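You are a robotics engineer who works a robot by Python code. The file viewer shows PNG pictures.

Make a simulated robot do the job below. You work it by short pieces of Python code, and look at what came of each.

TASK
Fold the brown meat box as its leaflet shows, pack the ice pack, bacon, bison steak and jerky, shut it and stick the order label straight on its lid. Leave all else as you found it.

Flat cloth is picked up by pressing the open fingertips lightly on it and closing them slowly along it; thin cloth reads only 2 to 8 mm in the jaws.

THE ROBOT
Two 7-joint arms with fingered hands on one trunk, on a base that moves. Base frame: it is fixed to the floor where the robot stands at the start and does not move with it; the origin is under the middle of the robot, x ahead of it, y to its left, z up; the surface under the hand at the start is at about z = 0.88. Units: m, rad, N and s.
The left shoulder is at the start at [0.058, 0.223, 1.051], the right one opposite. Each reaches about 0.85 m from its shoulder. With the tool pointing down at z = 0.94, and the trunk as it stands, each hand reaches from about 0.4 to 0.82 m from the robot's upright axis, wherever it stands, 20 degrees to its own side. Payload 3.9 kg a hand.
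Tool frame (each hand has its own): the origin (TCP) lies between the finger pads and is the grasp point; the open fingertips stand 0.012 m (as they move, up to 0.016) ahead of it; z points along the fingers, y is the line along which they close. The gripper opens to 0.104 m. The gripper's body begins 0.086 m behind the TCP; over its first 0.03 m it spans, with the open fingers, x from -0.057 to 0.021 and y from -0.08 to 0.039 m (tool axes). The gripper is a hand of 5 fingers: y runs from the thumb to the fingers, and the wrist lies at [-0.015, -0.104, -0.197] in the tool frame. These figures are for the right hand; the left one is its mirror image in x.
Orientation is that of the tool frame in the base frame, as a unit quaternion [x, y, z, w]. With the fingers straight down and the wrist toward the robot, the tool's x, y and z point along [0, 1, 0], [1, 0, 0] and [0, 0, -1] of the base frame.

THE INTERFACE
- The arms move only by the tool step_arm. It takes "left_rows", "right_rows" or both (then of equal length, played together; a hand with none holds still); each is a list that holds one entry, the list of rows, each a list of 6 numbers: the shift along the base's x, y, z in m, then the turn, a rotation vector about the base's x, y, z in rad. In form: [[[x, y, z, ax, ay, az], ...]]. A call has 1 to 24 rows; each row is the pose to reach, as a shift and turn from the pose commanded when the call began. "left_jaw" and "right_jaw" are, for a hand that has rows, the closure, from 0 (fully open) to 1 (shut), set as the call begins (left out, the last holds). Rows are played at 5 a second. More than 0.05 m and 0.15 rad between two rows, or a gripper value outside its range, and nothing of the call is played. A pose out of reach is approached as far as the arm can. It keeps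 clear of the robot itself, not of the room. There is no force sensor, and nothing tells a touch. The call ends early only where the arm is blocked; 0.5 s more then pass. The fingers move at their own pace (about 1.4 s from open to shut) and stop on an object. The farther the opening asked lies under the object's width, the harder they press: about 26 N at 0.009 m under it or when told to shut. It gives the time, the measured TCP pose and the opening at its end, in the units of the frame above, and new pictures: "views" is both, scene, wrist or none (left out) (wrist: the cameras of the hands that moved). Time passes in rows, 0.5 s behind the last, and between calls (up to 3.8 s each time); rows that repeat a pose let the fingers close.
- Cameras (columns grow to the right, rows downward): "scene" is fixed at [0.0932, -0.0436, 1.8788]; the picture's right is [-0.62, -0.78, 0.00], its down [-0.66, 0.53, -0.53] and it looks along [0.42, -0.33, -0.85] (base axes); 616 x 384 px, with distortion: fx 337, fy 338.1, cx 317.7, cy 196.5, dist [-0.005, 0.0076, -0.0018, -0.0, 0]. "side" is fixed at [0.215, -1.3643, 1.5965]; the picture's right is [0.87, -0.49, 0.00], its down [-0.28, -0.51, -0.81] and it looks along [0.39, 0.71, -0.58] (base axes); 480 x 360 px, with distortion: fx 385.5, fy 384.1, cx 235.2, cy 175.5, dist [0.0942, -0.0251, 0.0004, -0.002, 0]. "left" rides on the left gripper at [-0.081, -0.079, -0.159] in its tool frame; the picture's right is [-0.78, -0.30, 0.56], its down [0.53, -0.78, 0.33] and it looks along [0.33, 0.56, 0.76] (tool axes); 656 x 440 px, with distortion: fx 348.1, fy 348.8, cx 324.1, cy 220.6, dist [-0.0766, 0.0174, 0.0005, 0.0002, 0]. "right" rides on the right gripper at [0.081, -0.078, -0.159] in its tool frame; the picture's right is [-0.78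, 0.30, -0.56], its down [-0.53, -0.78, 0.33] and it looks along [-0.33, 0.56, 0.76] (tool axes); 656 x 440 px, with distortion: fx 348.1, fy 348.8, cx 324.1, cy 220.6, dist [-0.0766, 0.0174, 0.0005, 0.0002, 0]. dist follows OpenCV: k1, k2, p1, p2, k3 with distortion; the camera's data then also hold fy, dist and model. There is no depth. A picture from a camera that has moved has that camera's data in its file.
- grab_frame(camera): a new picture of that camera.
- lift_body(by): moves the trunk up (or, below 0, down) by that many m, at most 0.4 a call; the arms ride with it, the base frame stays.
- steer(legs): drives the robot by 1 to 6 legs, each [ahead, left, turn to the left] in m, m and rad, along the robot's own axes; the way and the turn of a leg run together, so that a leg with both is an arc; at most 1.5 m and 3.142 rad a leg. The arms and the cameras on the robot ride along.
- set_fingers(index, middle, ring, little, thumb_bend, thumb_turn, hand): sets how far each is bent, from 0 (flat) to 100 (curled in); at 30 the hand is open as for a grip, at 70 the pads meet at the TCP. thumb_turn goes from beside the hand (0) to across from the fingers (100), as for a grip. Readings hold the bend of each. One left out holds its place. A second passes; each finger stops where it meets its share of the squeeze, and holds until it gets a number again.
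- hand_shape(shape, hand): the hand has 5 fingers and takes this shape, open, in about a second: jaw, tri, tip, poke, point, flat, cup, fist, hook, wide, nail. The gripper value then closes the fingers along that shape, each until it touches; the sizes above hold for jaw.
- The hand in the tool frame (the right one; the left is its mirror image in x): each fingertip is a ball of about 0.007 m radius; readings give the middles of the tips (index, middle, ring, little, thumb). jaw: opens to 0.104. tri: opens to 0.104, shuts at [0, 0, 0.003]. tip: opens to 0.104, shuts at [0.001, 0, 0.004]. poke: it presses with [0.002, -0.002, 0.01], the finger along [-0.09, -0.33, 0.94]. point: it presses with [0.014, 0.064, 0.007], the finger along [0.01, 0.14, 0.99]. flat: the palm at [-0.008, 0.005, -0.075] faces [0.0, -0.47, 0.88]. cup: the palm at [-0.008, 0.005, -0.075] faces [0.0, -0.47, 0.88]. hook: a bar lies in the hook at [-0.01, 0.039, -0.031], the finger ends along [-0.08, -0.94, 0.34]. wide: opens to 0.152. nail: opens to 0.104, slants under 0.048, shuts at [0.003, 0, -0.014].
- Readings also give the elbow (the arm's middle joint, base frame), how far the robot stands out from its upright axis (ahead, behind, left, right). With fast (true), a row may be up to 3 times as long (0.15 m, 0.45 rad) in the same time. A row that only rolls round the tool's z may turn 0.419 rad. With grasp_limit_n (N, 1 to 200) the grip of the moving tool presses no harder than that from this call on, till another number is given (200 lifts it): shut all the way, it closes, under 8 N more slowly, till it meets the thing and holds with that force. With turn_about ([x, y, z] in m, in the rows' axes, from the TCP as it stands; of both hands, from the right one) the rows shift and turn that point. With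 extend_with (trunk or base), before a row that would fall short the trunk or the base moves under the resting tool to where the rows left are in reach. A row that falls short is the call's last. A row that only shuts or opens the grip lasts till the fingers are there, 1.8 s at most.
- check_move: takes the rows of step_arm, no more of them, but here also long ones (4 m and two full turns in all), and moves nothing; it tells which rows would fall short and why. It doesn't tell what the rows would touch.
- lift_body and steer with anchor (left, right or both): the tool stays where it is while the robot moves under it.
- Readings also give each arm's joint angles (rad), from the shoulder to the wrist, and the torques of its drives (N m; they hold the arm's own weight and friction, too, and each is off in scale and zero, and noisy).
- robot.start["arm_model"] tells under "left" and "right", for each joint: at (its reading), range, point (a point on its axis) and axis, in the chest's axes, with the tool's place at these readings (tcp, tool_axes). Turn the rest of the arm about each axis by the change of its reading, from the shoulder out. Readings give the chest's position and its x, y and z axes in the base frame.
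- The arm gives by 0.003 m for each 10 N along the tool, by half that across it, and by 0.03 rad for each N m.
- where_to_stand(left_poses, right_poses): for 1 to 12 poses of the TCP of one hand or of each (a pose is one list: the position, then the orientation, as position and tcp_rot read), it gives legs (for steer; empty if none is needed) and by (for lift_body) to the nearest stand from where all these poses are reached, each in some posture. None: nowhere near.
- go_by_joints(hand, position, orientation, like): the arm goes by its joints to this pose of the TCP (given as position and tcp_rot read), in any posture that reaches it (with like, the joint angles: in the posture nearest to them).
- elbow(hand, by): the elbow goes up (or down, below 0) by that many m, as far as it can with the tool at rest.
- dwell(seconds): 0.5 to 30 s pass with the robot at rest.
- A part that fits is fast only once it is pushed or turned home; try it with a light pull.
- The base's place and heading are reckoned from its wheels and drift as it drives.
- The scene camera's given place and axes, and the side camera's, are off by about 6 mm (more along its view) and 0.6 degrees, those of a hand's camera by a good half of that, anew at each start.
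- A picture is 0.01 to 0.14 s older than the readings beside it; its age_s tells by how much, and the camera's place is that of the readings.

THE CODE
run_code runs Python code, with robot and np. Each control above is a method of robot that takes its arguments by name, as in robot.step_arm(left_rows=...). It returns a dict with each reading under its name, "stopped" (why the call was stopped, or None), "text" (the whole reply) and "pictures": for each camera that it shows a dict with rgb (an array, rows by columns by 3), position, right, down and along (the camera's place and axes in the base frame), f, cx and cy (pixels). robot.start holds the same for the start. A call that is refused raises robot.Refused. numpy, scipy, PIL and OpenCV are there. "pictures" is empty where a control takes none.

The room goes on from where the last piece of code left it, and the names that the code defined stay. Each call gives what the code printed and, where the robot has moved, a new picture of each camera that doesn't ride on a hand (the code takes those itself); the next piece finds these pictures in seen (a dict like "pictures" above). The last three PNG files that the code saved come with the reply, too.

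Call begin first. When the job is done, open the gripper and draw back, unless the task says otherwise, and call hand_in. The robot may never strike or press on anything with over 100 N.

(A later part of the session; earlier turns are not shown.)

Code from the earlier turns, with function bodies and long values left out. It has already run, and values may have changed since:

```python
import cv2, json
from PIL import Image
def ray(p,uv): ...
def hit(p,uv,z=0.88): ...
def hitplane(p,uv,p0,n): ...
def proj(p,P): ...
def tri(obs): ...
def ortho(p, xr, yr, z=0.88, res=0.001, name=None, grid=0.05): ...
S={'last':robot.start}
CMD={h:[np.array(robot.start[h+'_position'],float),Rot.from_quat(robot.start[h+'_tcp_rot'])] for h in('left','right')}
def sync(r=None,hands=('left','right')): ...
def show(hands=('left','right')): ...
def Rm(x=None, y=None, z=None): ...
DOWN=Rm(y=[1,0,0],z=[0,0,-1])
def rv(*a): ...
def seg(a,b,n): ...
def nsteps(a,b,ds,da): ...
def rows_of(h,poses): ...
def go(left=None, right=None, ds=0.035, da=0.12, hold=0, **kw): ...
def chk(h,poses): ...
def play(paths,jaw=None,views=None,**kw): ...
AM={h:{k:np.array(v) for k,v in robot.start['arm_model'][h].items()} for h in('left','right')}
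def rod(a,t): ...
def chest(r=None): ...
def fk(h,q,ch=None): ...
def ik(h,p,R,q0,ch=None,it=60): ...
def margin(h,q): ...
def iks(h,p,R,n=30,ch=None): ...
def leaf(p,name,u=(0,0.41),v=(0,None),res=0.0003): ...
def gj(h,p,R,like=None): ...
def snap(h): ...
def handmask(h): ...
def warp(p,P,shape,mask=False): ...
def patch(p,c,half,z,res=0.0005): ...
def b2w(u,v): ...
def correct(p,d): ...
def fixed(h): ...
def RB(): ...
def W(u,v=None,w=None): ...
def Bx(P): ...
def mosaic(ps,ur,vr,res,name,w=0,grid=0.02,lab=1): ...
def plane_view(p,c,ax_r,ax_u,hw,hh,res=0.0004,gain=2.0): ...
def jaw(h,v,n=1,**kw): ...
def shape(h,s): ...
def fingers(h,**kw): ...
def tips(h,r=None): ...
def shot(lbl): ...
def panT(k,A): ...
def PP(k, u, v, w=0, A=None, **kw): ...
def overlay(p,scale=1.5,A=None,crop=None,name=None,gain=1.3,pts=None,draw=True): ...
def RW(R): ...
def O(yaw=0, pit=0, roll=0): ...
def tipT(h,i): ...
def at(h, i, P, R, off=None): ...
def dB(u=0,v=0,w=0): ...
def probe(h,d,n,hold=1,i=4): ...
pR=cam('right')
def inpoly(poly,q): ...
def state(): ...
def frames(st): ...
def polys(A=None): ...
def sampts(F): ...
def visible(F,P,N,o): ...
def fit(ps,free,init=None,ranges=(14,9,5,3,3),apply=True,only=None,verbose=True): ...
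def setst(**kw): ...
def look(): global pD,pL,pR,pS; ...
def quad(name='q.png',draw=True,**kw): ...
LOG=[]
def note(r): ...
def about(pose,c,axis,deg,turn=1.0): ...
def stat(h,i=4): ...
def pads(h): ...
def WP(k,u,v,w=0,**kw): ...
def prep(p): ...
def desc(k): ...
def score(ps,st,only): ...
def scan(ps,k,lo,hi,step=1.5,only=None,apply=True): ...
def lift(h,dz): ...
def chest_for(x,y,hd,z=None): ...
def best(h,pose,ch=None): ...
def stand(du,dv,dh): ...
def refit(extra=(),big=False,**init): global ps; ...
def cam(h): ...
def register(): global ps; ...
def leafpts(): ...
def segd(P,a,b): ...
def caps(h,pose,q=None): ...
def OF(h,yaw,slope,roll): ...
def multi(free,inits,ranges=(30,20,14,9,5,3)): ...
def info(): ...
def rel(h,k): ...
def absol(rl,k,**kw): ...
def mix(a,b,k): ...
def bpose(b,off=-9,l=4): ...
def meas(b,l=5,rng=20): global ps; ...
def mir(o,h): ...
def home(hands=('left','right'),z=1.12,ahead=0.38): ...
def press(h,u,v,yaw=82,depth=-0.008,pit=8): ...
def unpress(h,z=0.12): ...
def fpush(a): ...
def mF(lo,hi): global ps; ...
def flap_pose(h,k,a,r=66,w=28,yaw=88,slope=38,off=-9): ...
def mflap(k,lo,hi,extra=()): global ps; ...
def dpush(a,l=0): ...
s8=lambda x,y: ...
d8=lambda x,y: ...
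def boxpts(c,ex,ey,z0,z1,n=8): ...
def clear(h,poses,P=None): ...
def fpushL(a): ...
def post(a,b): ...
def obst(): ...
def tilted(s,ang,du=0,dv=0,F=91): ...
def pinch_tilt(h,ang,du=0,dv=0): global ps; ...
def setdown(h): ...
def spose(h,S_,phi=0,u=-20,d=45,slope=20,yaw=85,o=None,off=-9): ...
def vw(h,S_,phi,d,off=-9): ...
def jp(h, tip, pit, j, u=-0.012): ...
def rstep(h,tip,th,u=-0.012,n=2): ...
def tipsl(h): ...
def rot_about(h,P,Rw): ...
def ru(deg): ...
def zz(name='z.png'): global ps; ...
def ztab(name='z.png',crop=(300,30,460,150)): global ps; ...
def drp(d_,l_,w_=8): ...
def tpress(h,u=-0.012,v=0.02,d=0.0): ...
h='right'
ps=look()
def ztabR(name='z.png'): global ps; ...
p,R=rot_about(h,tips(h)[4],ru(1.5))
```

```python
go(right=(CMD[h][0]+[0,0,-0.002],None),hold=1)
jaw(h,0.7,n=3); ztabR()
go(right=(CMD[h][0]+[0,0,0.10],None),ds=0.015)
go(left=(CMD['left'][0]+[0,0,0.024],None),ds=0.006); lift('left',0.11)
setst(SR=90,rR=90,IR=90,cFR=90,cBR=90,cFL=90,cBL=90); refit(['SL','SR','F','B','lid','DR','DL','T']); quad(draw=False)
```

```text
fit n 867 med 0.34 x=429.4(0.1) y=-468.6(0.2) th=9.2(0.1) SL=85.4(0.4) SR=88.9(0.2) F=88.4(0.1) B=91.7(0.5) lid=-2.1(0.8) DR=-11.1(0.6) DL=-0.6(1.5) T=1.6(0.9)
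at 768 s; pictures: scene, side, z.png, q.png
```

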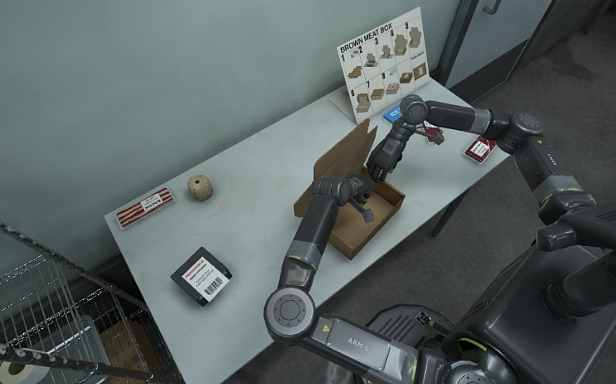

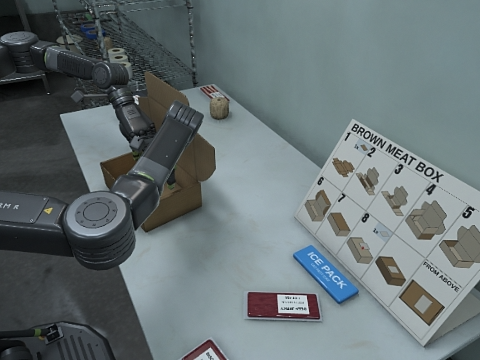

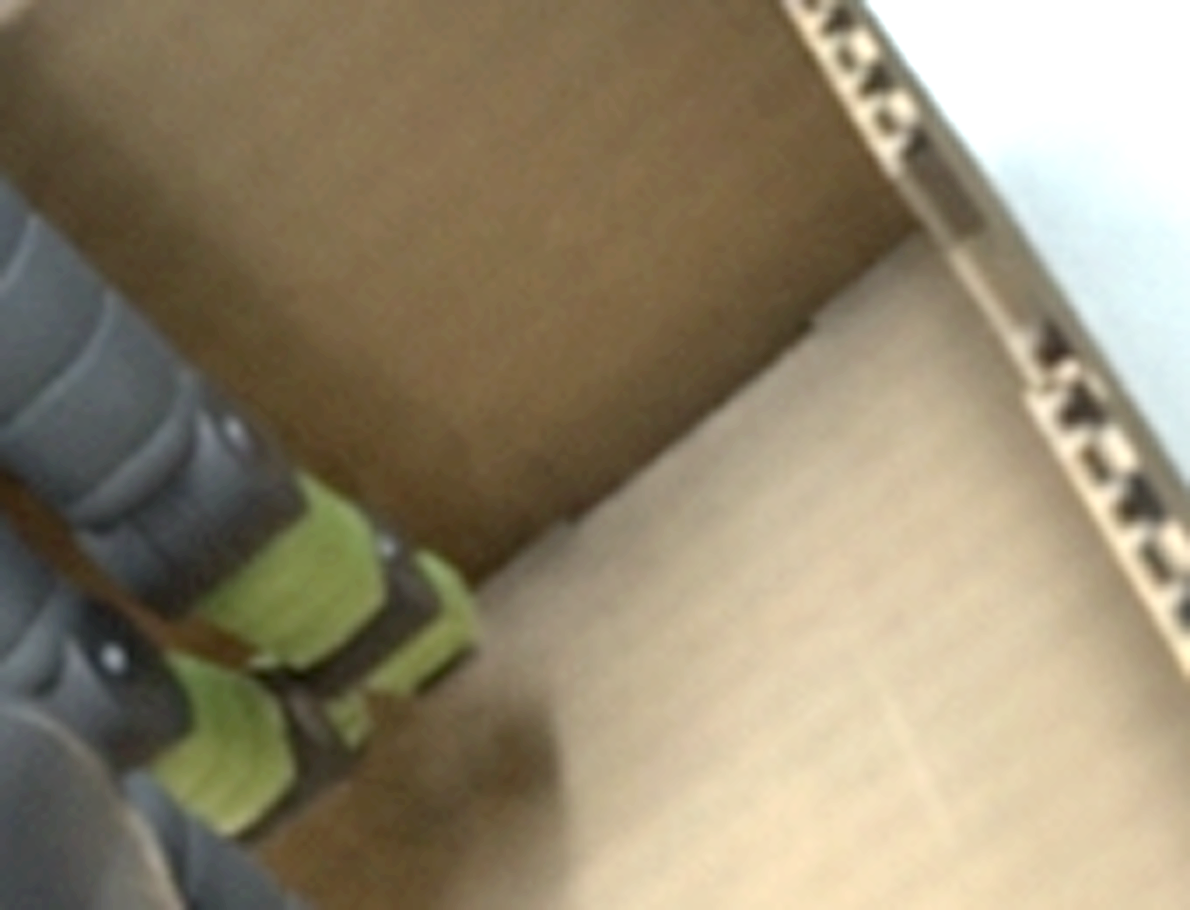

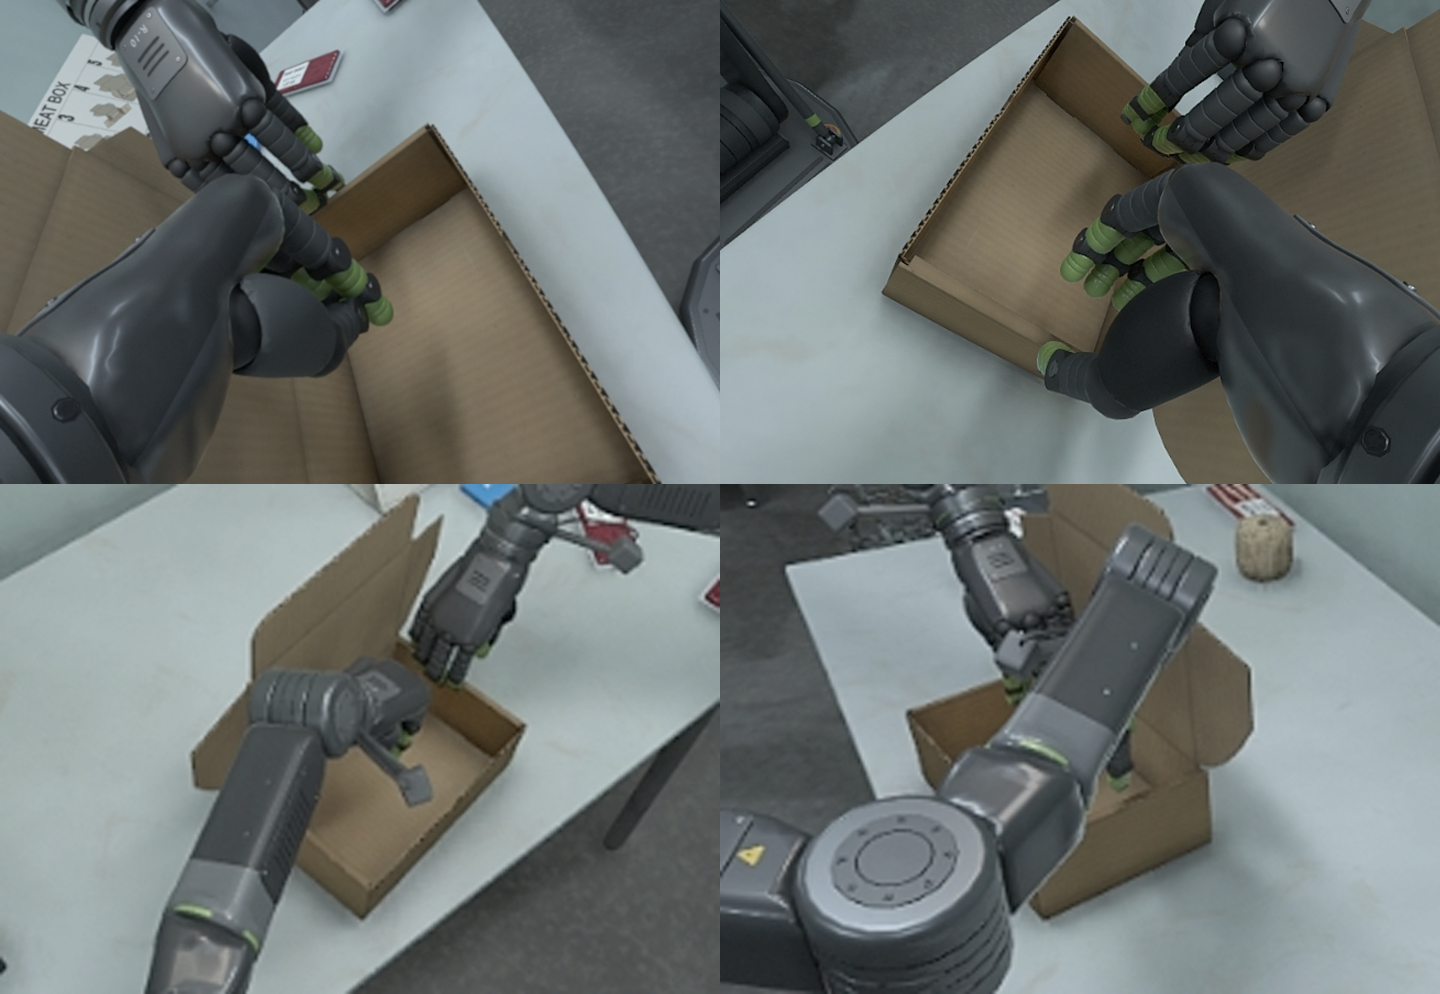

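```python
go(left=jp('left',(103,125),-2,0.72),ds=0.02); jaw('left',0.72,n=2)
go(right=(W(-0.02,-0.04,0.10),O(85,5)),ds=0.02,hold=1)
ps=look(); fit(ps,['x','y','th','SL','SR','F'],ranges=(9,5,3)); 
def zt(name):
    global ps
    ps=look(); c=proj(pR,W(0,0.12,0.01))[0]; x0,y0=int(c[0]-90),max(0,int(c[1]-70))
    a=overlay(pR,6,crop=(x0,y0,x0+180,y0+140),draw=False); Image.fromarray(np.clip(a.astype(float)*1.8,0,255).astype(np.uint8)).save(name)
zt('z0.png')
go(left=jp('left',(103,22),-2,0.72),ds=0.015,hold=1); tipsl('left')
jaw('left',1.0,n=3); tipsl('left'); stat('left',1)
jaw('left',0.72,n=3); go(left=(CMD['left'][0]+[0,0,0.105],None),ds=0.015,hold=1)
zt('z.png'); fit(ps,['x','y','th','SL','SR','F','B'],ranges=(9,5,3)); quad()
```

```text
fit n 909 med 0.32 x=427.9(0.1) y=-464.9(0.2) th=9.0(0.0) SL=88.0(0.2) SR=86.2(0.3) F=89.1(0.1)
idx [-16.3 104.1  24.6] mid [  1.1 102.6  25. ] ring [ 17.1 103.9  28.7] thumb [-10.1 148.7  27.4] op 0.0299
idx [-18.7 116.   25.4] mid [  0.1 116.5  27. ] ring [ 16.7 117.1  29.6] thumb [-12.2 134.5  27.7] op 0.0055
l err [ 1.6  1.  -0.3] tip [  0.1 116.5  27. ] tq [11.94, 0.95, 6.1, -0.02, 0.23, 0.81, -0.01]
fit n 892 med 0.31 x=431.4(0.1) y=-460.8(0.2) th=11.5(0.1) SL=88.3(0.2) SR=85.3(0.3) F=89.3(0.1) B=91.7(0.1)
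at 782 s; pictures: scene, side, z0.png, z.png, q.png
```

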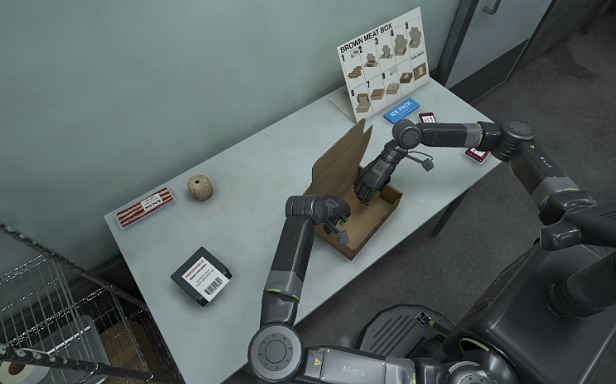

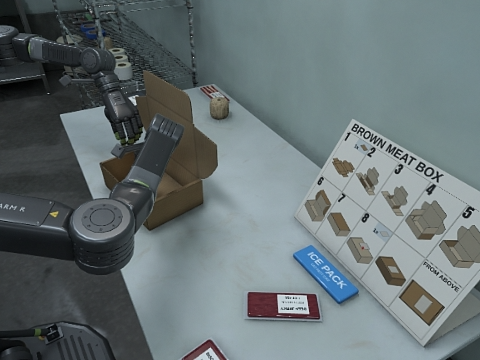

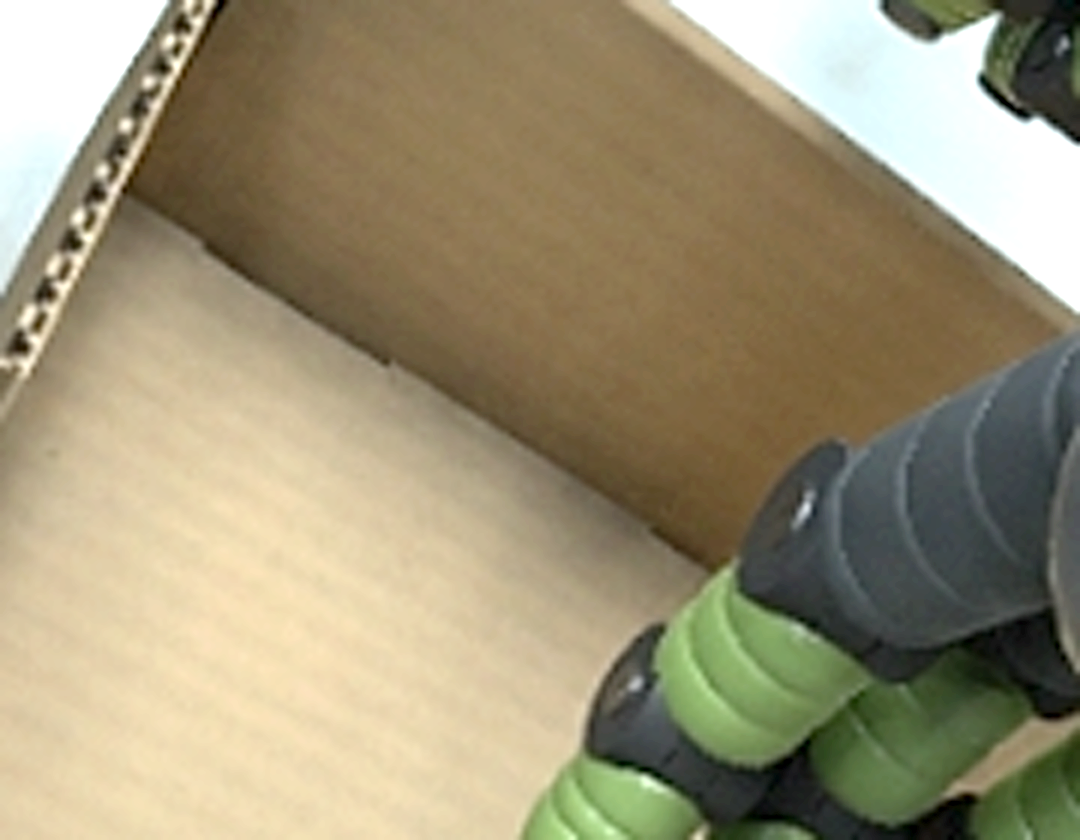

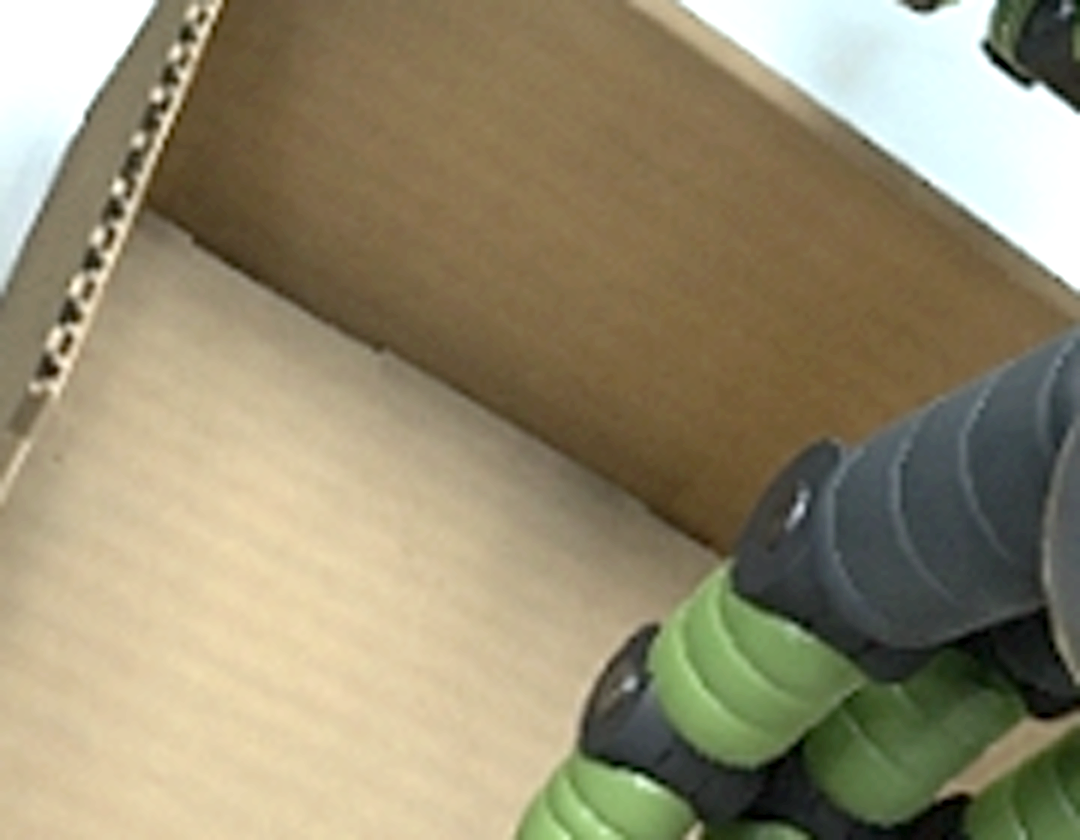

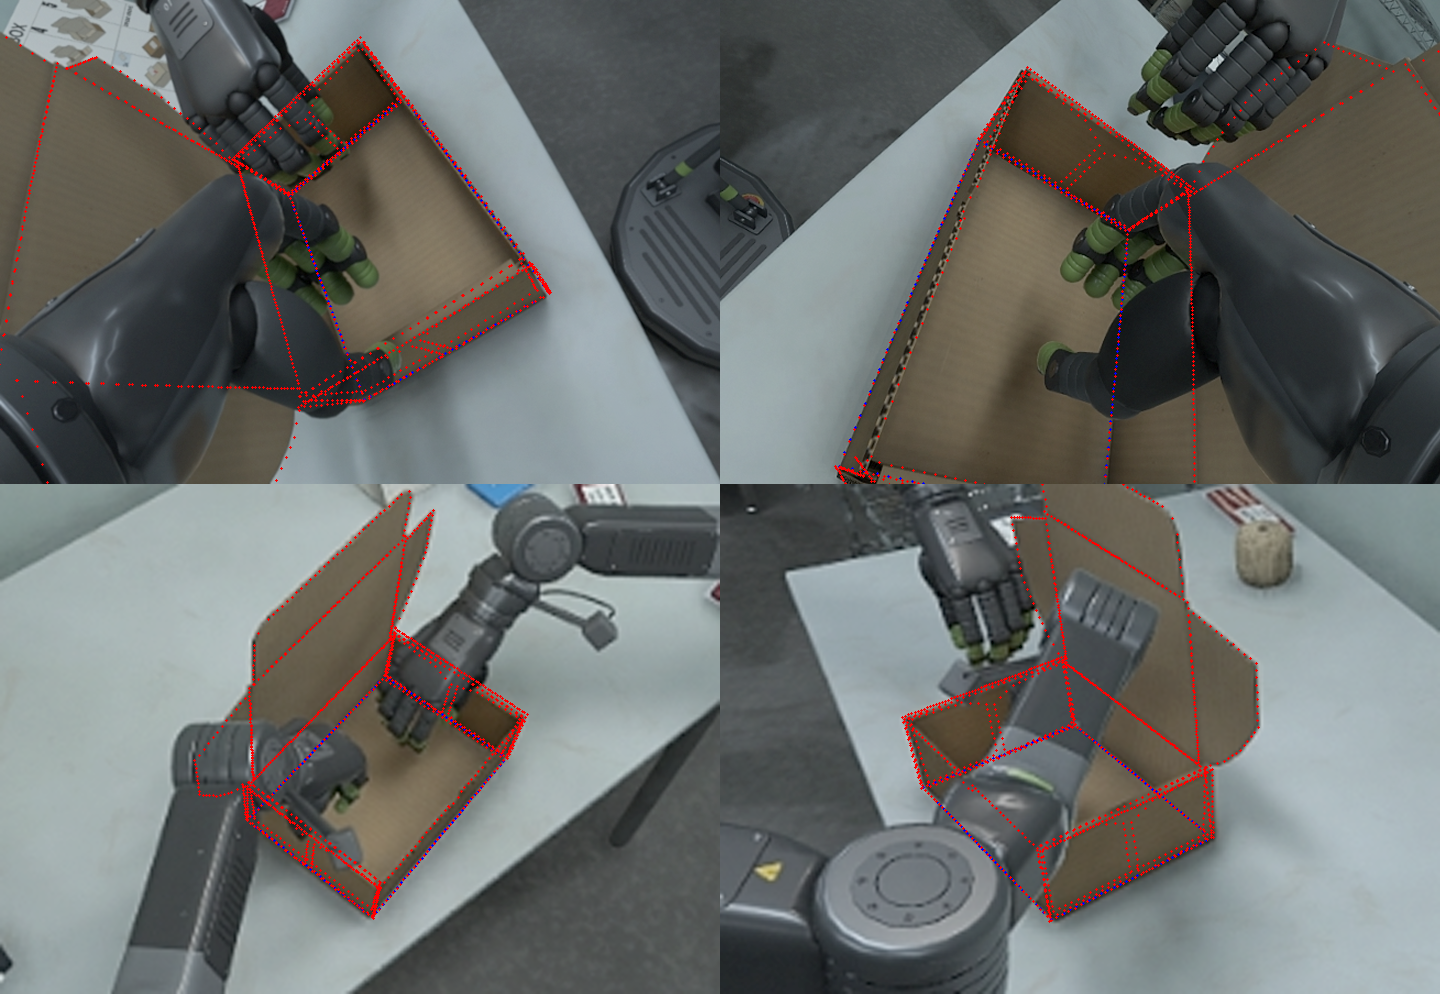

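```python
def OW(yaw=0,pit=0,roll=0): return rv(0,0,np.radians(yaw))*rv(0,-np.radians(pit),0)*rv(np.radians(roll),0,0)*DOWN
CAMT={'right':(np.array([0.081,-0.078,-0.159]),np.array([-0.78,0.30,-0.56]),np.array([-0.53,-0.78,0.33]),np.array([-0.33,0.56,0.76])),
      'left':(np.array([-0.081,-0.079,-0.159]),np.array([-0.78,-0.30,0.56]),np.array([0.53,-0.78,0.33]),np.array([0.33,0.56,0.76]))}
def campose(h,T,dist,R,px=None):
    c,r_,d_,a_=CAMT[h]; px=px or ((170,200) if h=='right' else (480,200))
    v=a_+r_*(px[0]-324)/348+d_*(px[1]-220)/348; v/=np.linalg.norm(v)
    return (np.array(T)-R.apply(c+v*dist),R)
go(left=(W(-0.03,0.2,0.2),O(-70,5)),right=(W(-0.03,-0.1,0.2),O(80,5)),ds=0.03)
for T,yaw,pit in[((0.555,-0.98,0.89),0,0),((0.555,-0.98,0.89),30,0),((0.69,-0.955,0.89),0,15),((0.69,-0.955,0.89),-30,15),((0.365,-1.055,0.89),0,0),((0.365,-1.055,0.89),-45,0)]:
    P=campose('right',T,0.36,OW(yaw,pit)); print(P[0].round(3),end=' '); clear('right',[P])
```

```text
[ 0.478 -1.076  1.056] ikerr 0.0001 marg 0.88 clear palmI 0.304 low 0.229
[ 0.536 -1.102  1.056] ikerr 0.0564 marg 0.40 clear palmL 0.241 low 0.229
[ 0.573 -1.051  1.03 ] ikerr 0.0001 marg 0.87 clear palmI 0.227 low 0.206
[ 0.541 -0.98   1.03 ] ikerr 0.0000 marg 0.98 clear palmI 0.255 low 0.206
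[ 0.288 -1.151  1.056] ikerr 0.0001 marg 0.68 clear palmI 0.472 low 0.229
[ 0.243 -1.068  1.056] ikerr 0.0000 marg 0.45 clear palmI 0.517 low 0.229
at 784 s; pictures: scene, side
```

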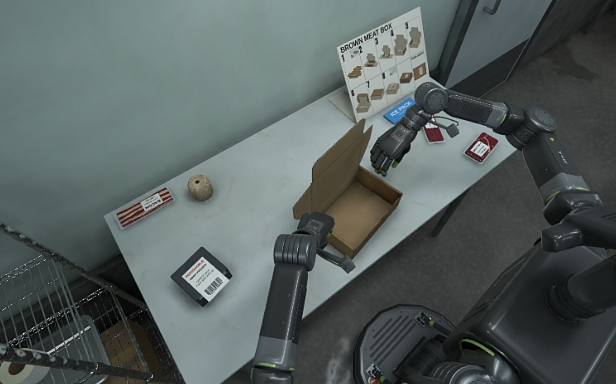

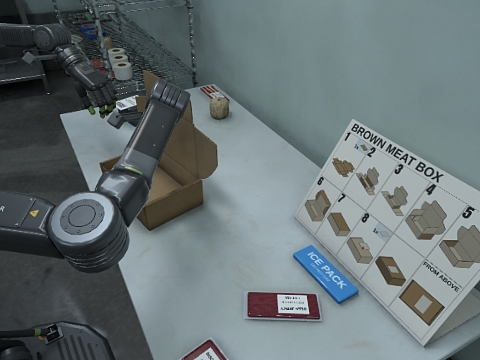

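```python
V=[campose('right',(0.555,-0.98,0.89),0.36,OW(0,0)),campose('right',(0.69,-0.955,0.89),0.33,OW(0,15)),campose('right',(0.69,-0.955,0.89),0.30,OW(-40,15)),campose('right',(0.365,-1.055,0.89),0.33,OW(-45,0)),campose('right',(0.365,-1.055,0.89),0.33,OW(0,0))]
mid=(np.array([0.42,-0.80,1.09]),OW(40,3))
print(chk('right',[mid]+V))
IM=[]
go(right=mid,ds=0.04,da=0.14); jaw('right',0.0)
for P in V:
    r=go(right=P,ds=0.04,da=0.14,hold=1)
    if r['bad']: break
    IM.append(cam('right'))
Image.fromarray(np.vstack([np.hstack([IM[0]['rgb'],IM[1]['rgb']]),np.hstack([IM[2]['rgb'],IM[3]['rgb']]),np.hstack([IM[4]['rgb'],IM[4]['rgb']*0])])).save('z.png')
```

```text
every row is in reach
right fingertips at the last pose, as now bent (base frame): [[0.325, -1.142, 1.024], [0.325, -1.159, 1.024], [0.325, -1.176, 1.028], [0.327, -1.19, 1.04], [0.278, -1.148, 1.025]]
at 798 s; pictures: scene, side, z.png
```

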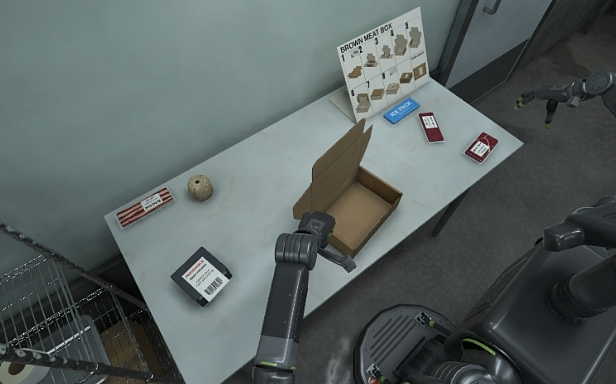

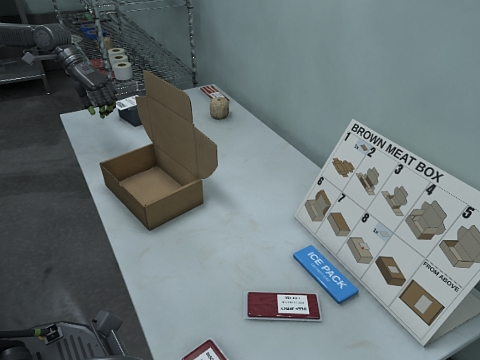

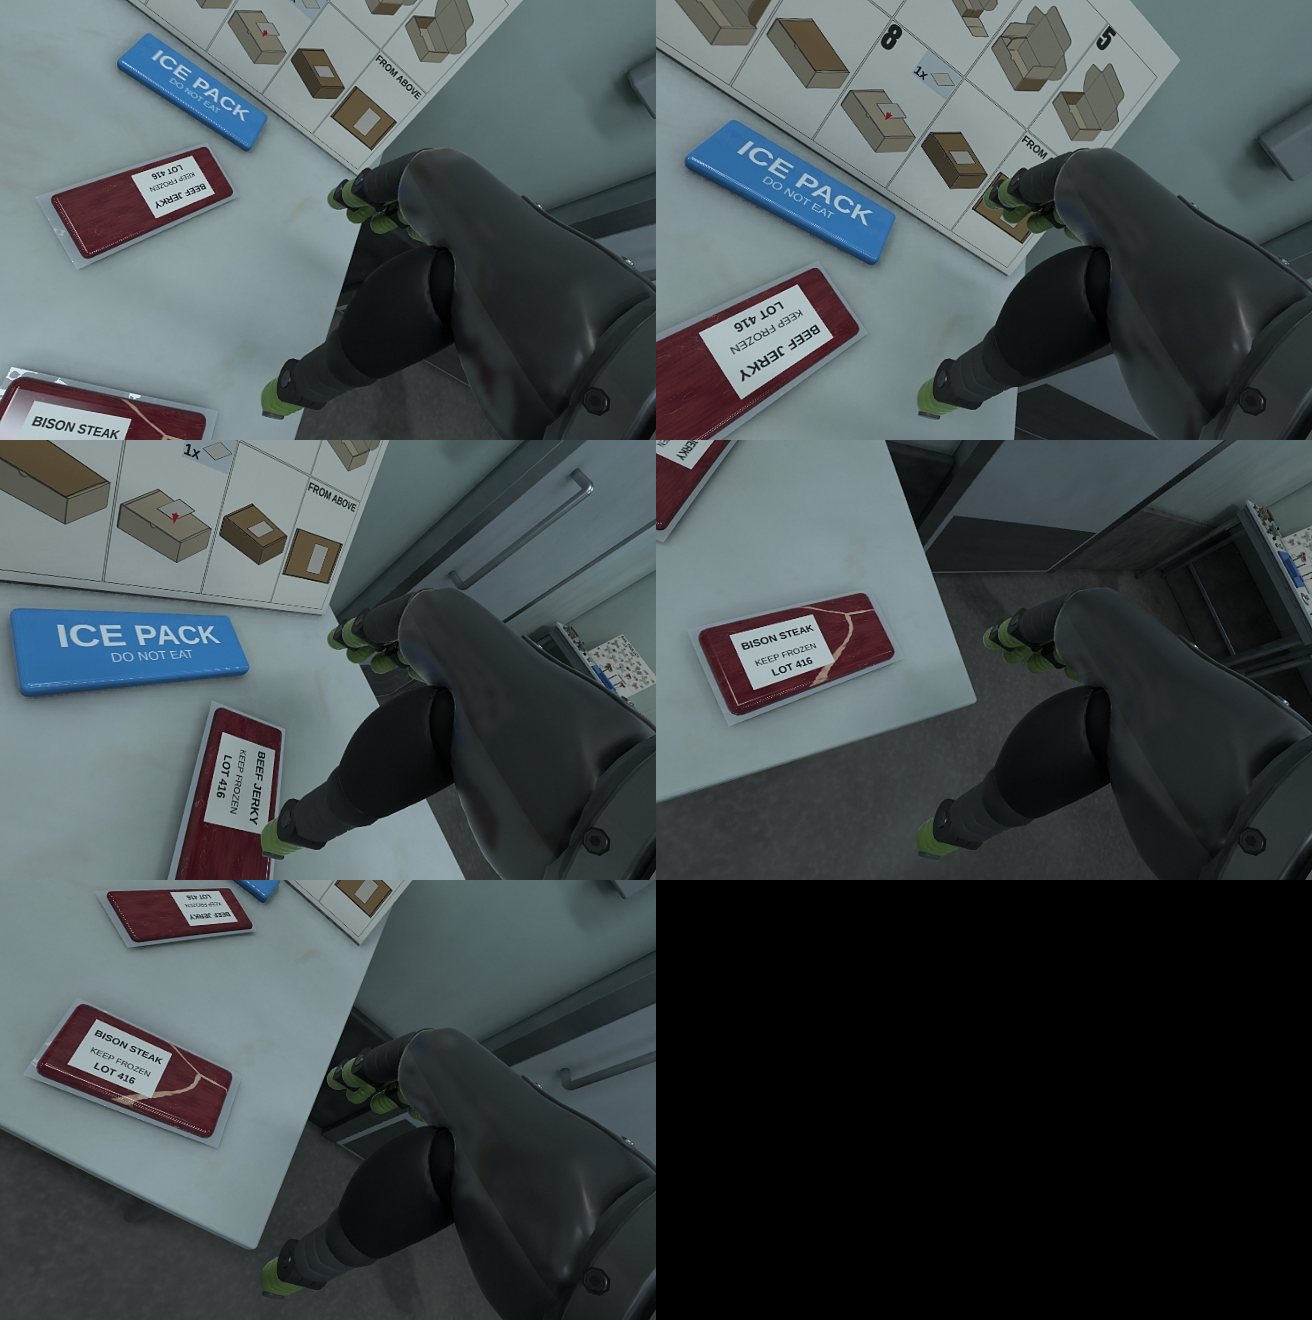

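```python
def sweep(pa,pb,c,half=0.03,zs=np.arange(0.875,0.915,0.001),mg=0.008,res=0.0005):
    out=[]
    for z in zs:
        A=ortho(pa,(c[0]-half,c[0]+half),(c[1]-half,c[1]+half),z,res,grid=0).mean(2).astype(np.float32)
        B=ortho(pb,(c[0]-half-mg,c[0]+half+mg),(c[1]-half-mg,c[1]+half+mg),z,res,grid=0).mean(2).astype(np.float32)
        m=cv2.matchTemplate(B,A,cv2.TM_CCOEFF_NORMED); k=np.unravel_index(m.argmax(),m.shape); n=round(mg/res)
        out.append((z,m.max(),(k[0]-n)*res*1000,(k[1]-n)*res*1000))
    out=np.array(out); i=np.argmin(np.hypot(out[:,2],out[:,3])+100*(out[:,1]<0.6)); print('z %.3f ncc %.2f shift %.1f %.1f'%tuple(out[i]))
    return out[i,0]
def outline(p,mask,z,seed):
    n,lab=cv2.connectedComponents(cv2.morphologyEx(mask.astype(np.uint8),cv2.MORPH_CLOSE,np.ones((3,3))))
    uv=proj(p,np.r_[seed,z])[0]; best=None
    for k in range(1,n):
        m=(lab==k).astype(np.uint8)
        if m.sum()<300: continue
        c=cv2.findContours(m,cv2.RETR_EXTERNAL,cv2.CHAIN_APPROX_NONE)[0][0]; hl=cv2.convexHull(c)
        if cv2.pointPolygonTest(hl,(float(uv[0]),float(uv[1])),False)>0: best=c[:,0].astype(float)
    P=np.array([hit(p,q,z) for q in best])[:,:2]
    (cx,cy),(a,b),an=cv2.minAreaRect((P*1000).astype(np.float32))
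    if a<b: a,b,an=b,a,an+90
    an=(an+90)%180-90
    print('centre %.1f %.1f  size %.1f x %.1f  long axis %.1f'%(cx,cy,a,b,an)); return np.array([cx/1000,cy/1000,a/1000,b/1000,an])
def blue(p): f=p['rgb'].astype(float); return (f[...,2]>f[...,0]*1.6)&(f[...,2]>70)
def red(p): f=p['rgb'].astype(float); return (f[...,0]>f[...,1]*1.5)&(f[...,0]>35)
print('ice'); sweep(IM[0],IM[2],(0.69,-0.96)); sweep(IM[1],IM[2],(0.69,-0.96))
print('jerky'); cj=hit(IM[0],(175,183),0.89); sweep(IM[0],IM[2],cj,0.022); sweep(IM[0],IM[1],cj,0.022); sweep(IM[1],IM[4],cj,0.022)
print('bison'); cb=hit(IM[3],(125,212),0.89); sweep(IM[3],IM[4],cb,0.025)
for i in(0,1,2): outline(IM[i],blue(IM[i]),0.890,(0.69,-0.96))
for i in(0,4): outline(IM[i],red(IM[i]),0.888,(0.555,-0.98))
for i in(3,4): outline(IM[i],red(IM[i]),0.892,(0.365,-1.055))
a=[ortho(IM[i],(0.60,0.78),(-1.08,-0.84),0.88,0.0005,grid=0.02) for i in(1,2)]
b=[ortho(IM[i],(0.28,0.46),(-1.17,-0.93),0.88,0.0005,grid=0.02) for i in(3,4)]
n=min(x.shape[1] for x in a+b); m=min(x.shape[0] for x in a+b)
Image.fromarray(np.vstack([np.hstack([x[:m,:n] for x in a]),np.hstack([x[:m,:n] for x in b])])).save('z.png')
```

```text
ice
z 0.894 ncc 0.94 shift 0.0 0.0
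z 0.896 ncc 0.95 shift 0.0 0.0
jerky
z 0.892 ncc 0.89 shift 0.0 0.0
z 0.887 ncc 0.89 shift 0.5 -0.5
z 0.894 ncc 0.80 shift 0.0 0.0
bison
z 0.903 ncc 0.96 shift 1.0 0.0
centre 679.9 -937.9  size 159.2 x 65.9  long axis -87.1
centre 680.6 -936.6  size 159.5 x 65.4  long axis -87.2
centre 681.0 -937.7  size 160.2 x 63.1  long axis -87.4
centre 548.7 -965.9  size 148.4 x 58.5  long axis -30.3
centre 550.0 -963.8  size 149.5 x 59.1  long axis -30.0
centre 360.7 -1037.2  size 138.0 x 68.1  long axis -80.5
centre 360.0 -1035.3  size 137.1 x 68.8  long axis -80.5
at 798 s; pictures: z.png
```

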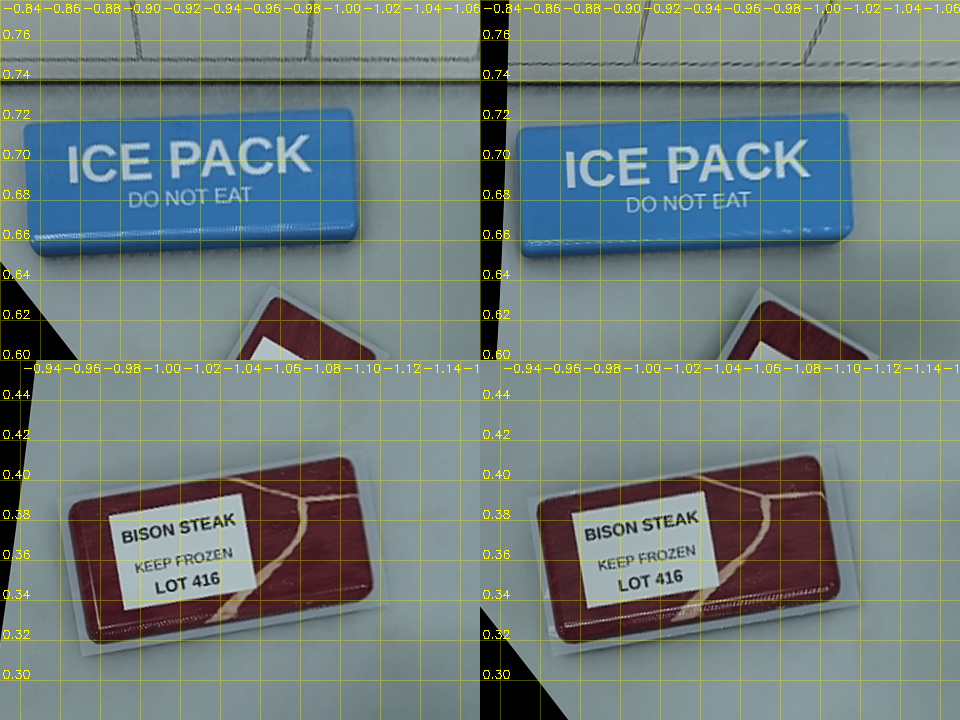

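```python
ZT=0.8805
IT={'ice':(0.6815,-0.937,2.8,0.058),'jerky':(0.549,-0.9648,60.0,0.057),'bison':(0.3603,-1.036,9.5,0.066)}
for k,(x,y,yaw,wd) in IT.items():
    Ps=[(np.array([x,y,ZT+0.10]),OW(yaw)),(np.array([x,y,ZT+0.013]),OW(yaw))]
    print(k); clear('right',Ps); print(chk('right',Ps)[:300])
Ps=[(W(0,0,0.16),O(0,0)),(W(0,0,0.016),O(0,0))]; clear('right',Ps); clear('left',Ps)
def pl(P): return [float(a) for a in P[0]]+[float(a) for a in P[1].as_quat()]
print(robot.where_to_stand(right_poses=[pl((np.array([0.6815,-0.937,ZT+0.013]),OW(2.8)))]+[pl(P) for P in Ps])['text'])
print(robot.where_to_stand(left_poses=[pl((np.array([0.905,0.06,ZT+0.013]),OW(0)))])['text'])
print(S['last']['robot x, y, heading'],S['last']['chest position'],S['last']['trunk travel left (down, up)'])
```

```text
ice
ikerr 0.0392 marg 0.40 clear palmI 0.089 low 0.153
ikerr 0.0566 marg 0.40 clear palmI 0.049 low 0.066
right hand would fall short: row 1, 2 (row 1: the arm is stretched; short by 0.048 m and 0.0 rad; the last pose is in reach with the trunk moved by -0.15 m; with extend_with the robot looks for a place from which the rows are in reach)
right fingertips at the last pose, as now bent (base frame): [[0
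jerky
ikerr 0.0286 marg 0.00 clear palmL 0.188 low 0.153
ikerr 0.0385 marg 0.00 clear palmL 0.148 low 0.066
right hand would fall short: row 1, 2 (row 1: the arm is stretched; short by 0.032 m and 0.105 rad; the last pose is in reach with the trunk moved by -0.1 m; with extend_with the robot looks for a place from which the rows are in reach)
right fingertips at the last pose, as now bent (base frame): [[
bison
ikerr 0.0000 marg 0.82 clear palmL 0.372 low 0.153
ikerr 0.0000 marg 0.79 clear palmL 0.342 low 0.066
every row is in reach
right fingertips at the last pose, as now bent (base frame): [[0.418, -1.019, 0.89], [0.421, -1.036, 0.889], [0.425, -1.052, 0.893], [0.424, -1.068, 0.912], [0.302, -1.043, 0.891]]
ikerr 0.0000 marg 0.45 clear palmL 0.411 low 0.215
ikerr 0.0000 marg 0.66 clear palmL 0.361 low 0.071
ikerr 0.0000 marg 0.57 clear upper 0.363 low 0.215
ikerr 0.0000 marg 0.54 clear upper 0.306 low 0.071
legs: [[0.15, -0.075, 0.0]]
by: 0.0
legs: [[0.225, 0.225, 0.0], [0.0, 0.0, -1.047]]
by: 0.0
[-0.0576, -0.4682, 0.081] [-0.0816, -0.4727, 1.209] [-0.324, 0.068]
at 798 s; pictures: scene, side
```

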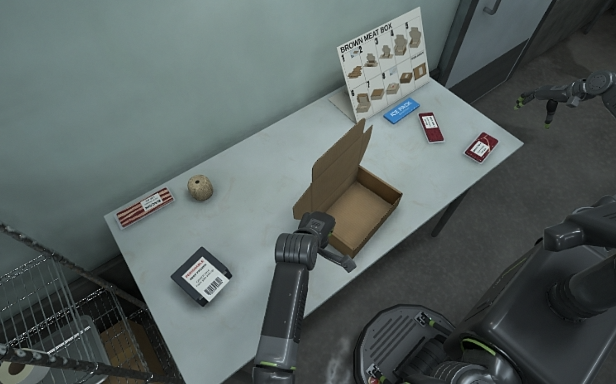

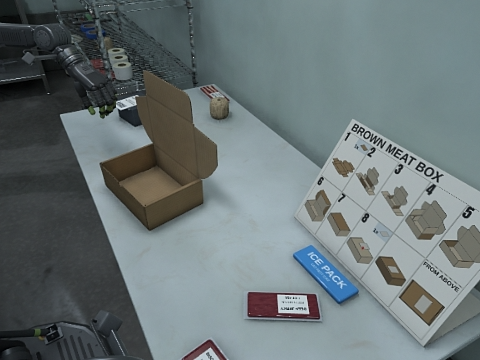

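```python
def ev(st,items,ch=None):
    ch=ch or chest_for(*st); out=[]
    for h,P in items:
        m,q=best(h,P,ch); out.append(m)
    return np.round(out,2)
def gp(k,z=0.013): x,y,yaw,wd=IT[k]; return (np.array([x,y,ZT+z]),OW(yaw))
its=[('right',gp('ice')),('right',gp('ice',0.15)),('right',gp('jerky')),('right',gp('bison')),('right',(W(0,0,0.16),O(0,0))),('right',(W(0,0,0.016),O(0,0)))]
for x in(-0.06,-0.02,0.02):
    for y in(-0.55,-0.62,-0.70):
        for hd in(0.08,-0.1): print(x,y,hd,ev((x,y,hd),its))
seenc=set()
for r in LOG:
    if 'chest position' in r:
        x,y,hd=r['robot x, y, heading']; c=rv(0,0,-hd).apply(np.array(r['chest position'])-[x,y,0]); k=round(c[2]/0.02)
        if k not in seenc: seenc.add(k); print(c.round(3),np.round(r['chest axes'][2],2),r['stands out'],r['trunk travel left (down, up)'])
print(min((r['stands out'][0],r['clock']) for r in LOG if 'stands out' in r), robot.start['stands out'])
print([ (k,AM['right'][k]) for k in AM['right'] if k in('range',)])
```

```text
-0.06 -0.55 0.08 [-1.   -1.    0.41  0.74  0.6   0.6 ]
-0.06 -0.55 -0.1 [-1.   -1.   -1.    0.86  0.41  0.4 ]
-0.06 -0.62 0.08 [0.27 0.5  0.78 0.55 0.4  0.39]
-0.06 -0.62 -0.1 [-1.   -1.    0.22  0.68  0.19  0.18]
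-0.06 -0.7 0.08 [0.49 0.64 0.83 0.4  0.13 0.12]
-0.06 -0.7 -0.1 [-1.   -1.    0.65  0.53 -1.   -1.  ]
-0.02 -0.55 0.08 [0.64 0.76 0.79 0.63 0.61 0.61]
-0.02 -0.55 -0.1 [-1.   -1.    0.42  0.74  0.43  0.43]
-0.02 -0.62 0.08 [0.82 0.92 0.83 0.44 0.41 0.4 ]
-0.02 -0.62 -0.1 [0.27 0.51 0.79 0.55 0.21 0.21]
-0.02 -0.7 0.08 [0.9  0.95 0.87 0.27 0.15 0.14]
-0.02 -0.7 -0.1 [ 0.48  0.63  0.88  0.39 -1.   -1.  ]
0.02 -0.55 0.08 [0.96 1.01 0.86 0.54 0.59 0.56]
0.02 -0.55 -0.1 [0.64 0.76 0.76 0.63 0.44 0.44]
0.02 -0.62 0.08 [0.96 0.97 0.87 0.34 0.39 0.4 ]
0.02 -0.62 -0.1 [0.82 0.92 0.79 0.44 0.22 0.23]
0.02 -0.7 0.08 [0.96 0.91 0.92 0.16 0.15 0.15]
0.02 -0.7 -0.1 [ 0.81  0.85  0.92  0.27 -1.   -1.  ]
[-0.024  0.002  1.195] [0.03 0.   1.  ] [0.687, 0.362, 0.399, 0.466] [-0.309, 0.082]
[-0.021 -0.004  1.19 ] [0.02 0.02 1.  ] [0.568, 0.365, 0.311, 0.634] [-0.308, 0.083]
[-0.023 -0.001  1.212] [0.02 0.   1.  ] [0.516, 0.351, 0.57, 0.609] [-0.324, 0.068]
(0.459, 345.4) [0.643, 0.424, 0.352, 0.598]
[('range', array([[-1.1519,  2.9671],
       [-0.4014,  2.5656],
       [-2.5656,  2.5656],
       [ 0.0349,  2.5133],
       [-2.8623,  2.8623],
       [-2.0071,  2.0071],
       [-3.002 ,  3.002 ]]))]
at 798 s; pictures: none, as the robot has not moved
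```

```python
def drive(x,y,hd):
    x0,y0,h0=S['last']['robot x, y, heading']; d=rv(0,0,-h0).apply([x-x0,y-y0,0]); legs=[[float(d[0]),float(d[1]),0.0]]
    if abs(hd-h0)>0.02: legs.append([0,0,float(hd-h0)])
    r=note(robot.steer(legs=legs)); sync(); print('base',r['robot x, y, heading'],r['stopped'],r['stands out']); return r
go(right=(np.array([0.42,-0.85,1.09]),OW(5,0)),left=(np.array([0.33,-0.12,1.12]),OW(-35,0)),ds=0.04,da=0.14)
drive(-0.02,-0.58,0.081)
P=campose('right',(0.6815,-0.937,0.89),0.30,OW(0,12)); clear('right',[P])
go(right=P,ds=0.04,hold=1); p1=cam('right')
a=outline(p1,blue(p1),0.8885,(0.68,-0.94))
ps=look(); quad()
```

```text
base [-0.0182, -0.58, 0.082] None [0.523, 0.352, 0.606, 0.614]
ikerr 0.0002 marg 1.17 clear palmI 0.173 low 0.164
centre 682.0 -936.1  size 159.5 x 64.8  long axis -87.0
at 804 s; pictures: scene, side, q.png
```

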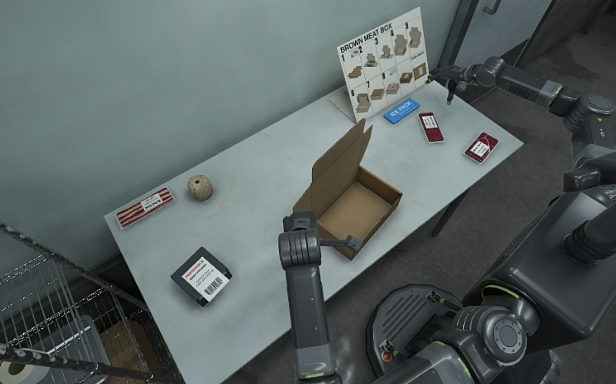

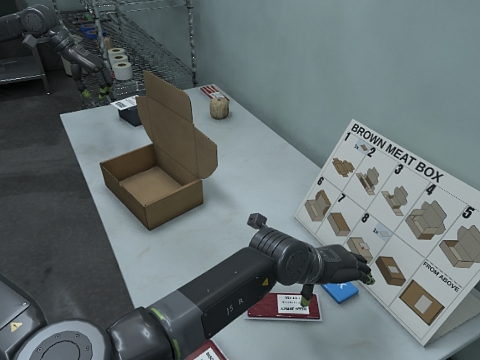

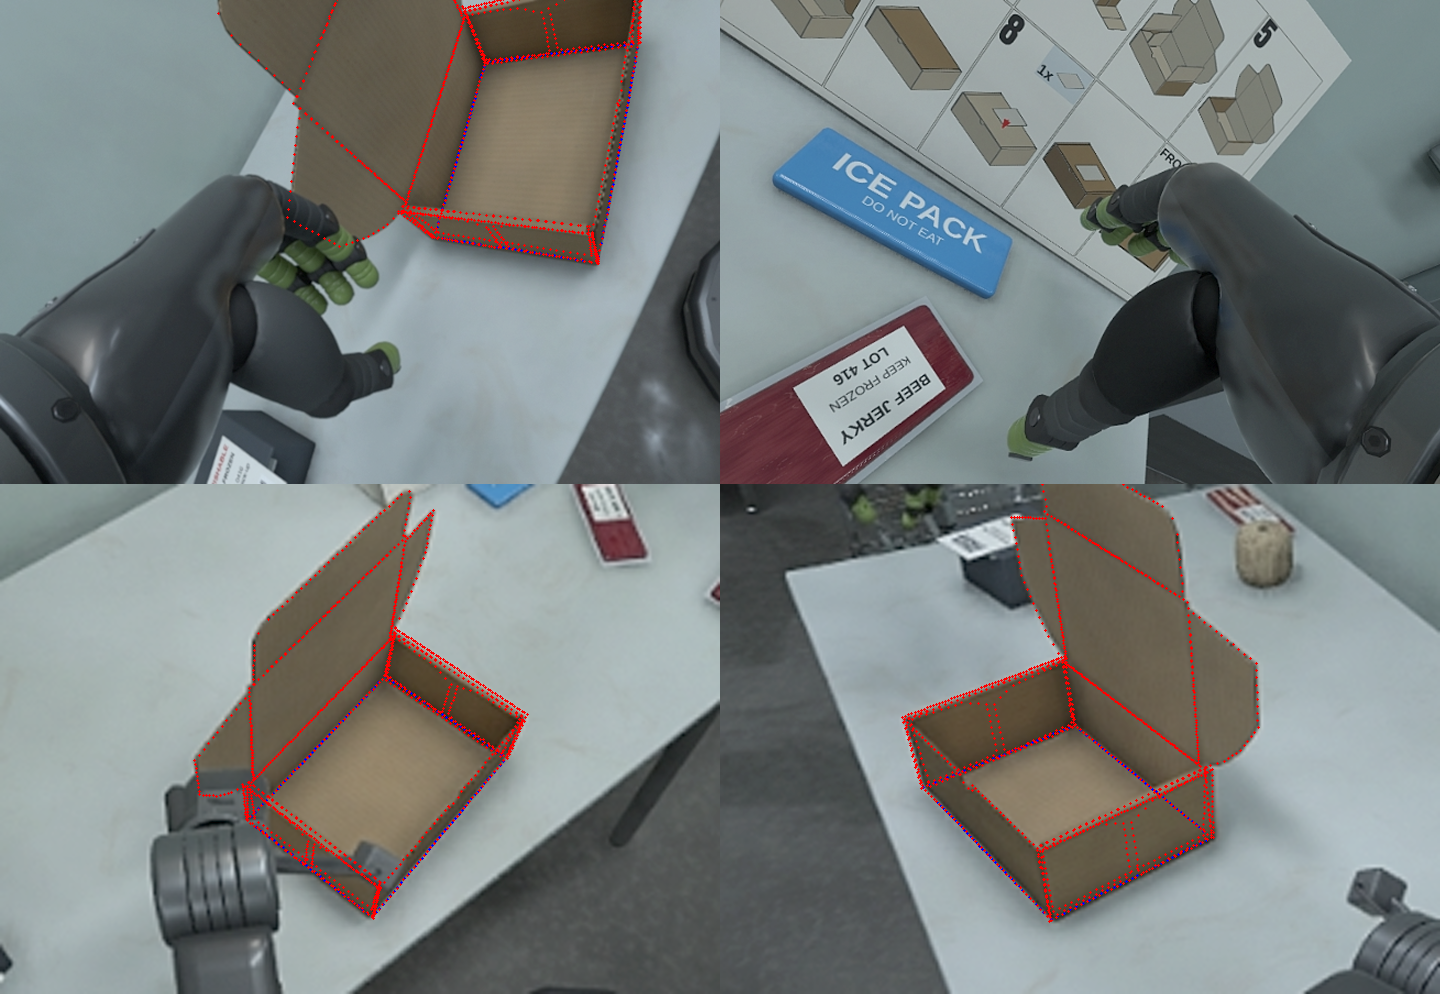

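```python
jaw('right',0.29,n=1)
Rg=OW(3.0); c=np.array([0.6815,-0.932,ZT])
go(right=(c+[0,0,0.07],Rg),ds=0.03,hold=1); print(np.round(S['last']['right_fingertips'],3),S['last']['right_opening'])
pa=cam('right')
go(right=(c+[0,0,0.0135],Rg),ds=0.01,hold=1); show(['right']); print((tips('right')*1000).round(1))
pb=cam('right'); pc=cam('side')
Image.fromarray(np.hstack([pa['rgb'],pb['rgb']])).save('z.png'); overlay(pc,5,crop=(260,200,420,320),draw=False,name='z0.png');
```

```text
[[ 0.006  0.044  0.004]
 [-0.011  0.044  0.003]
 [-0.028  0.045  0.   ]
 [-0.043  0.047 -0.014]
 [-0.    -0.045  0.003]] 0.0766
right pos [ 0.6812 -0.9303  0.895 ] err [-0.0003  0.0017  0.001 ] rerr [-0.0015  0.0014  0.0014] open 0.0766 q [ 1.292  0.716 -1.358  0.815  1.299 -0.789  0.162] elb [0.2787, -0.9807, 1.1372]
t 810.4 base [-0.0182, -0.5799, 0.082] chest [-0.0433, -0.5831, 1.212]
[[ 724.9 -921.9  890.5]
 [ 725.5 -938.8  891.7]
 [ 728.  -955.6  895. ]
 [ 730.2 -971.1  908.9]
 [ 636.4 -933.   892.2]]
at 810 s; pictures: scene, side, z.png, z0.png
```

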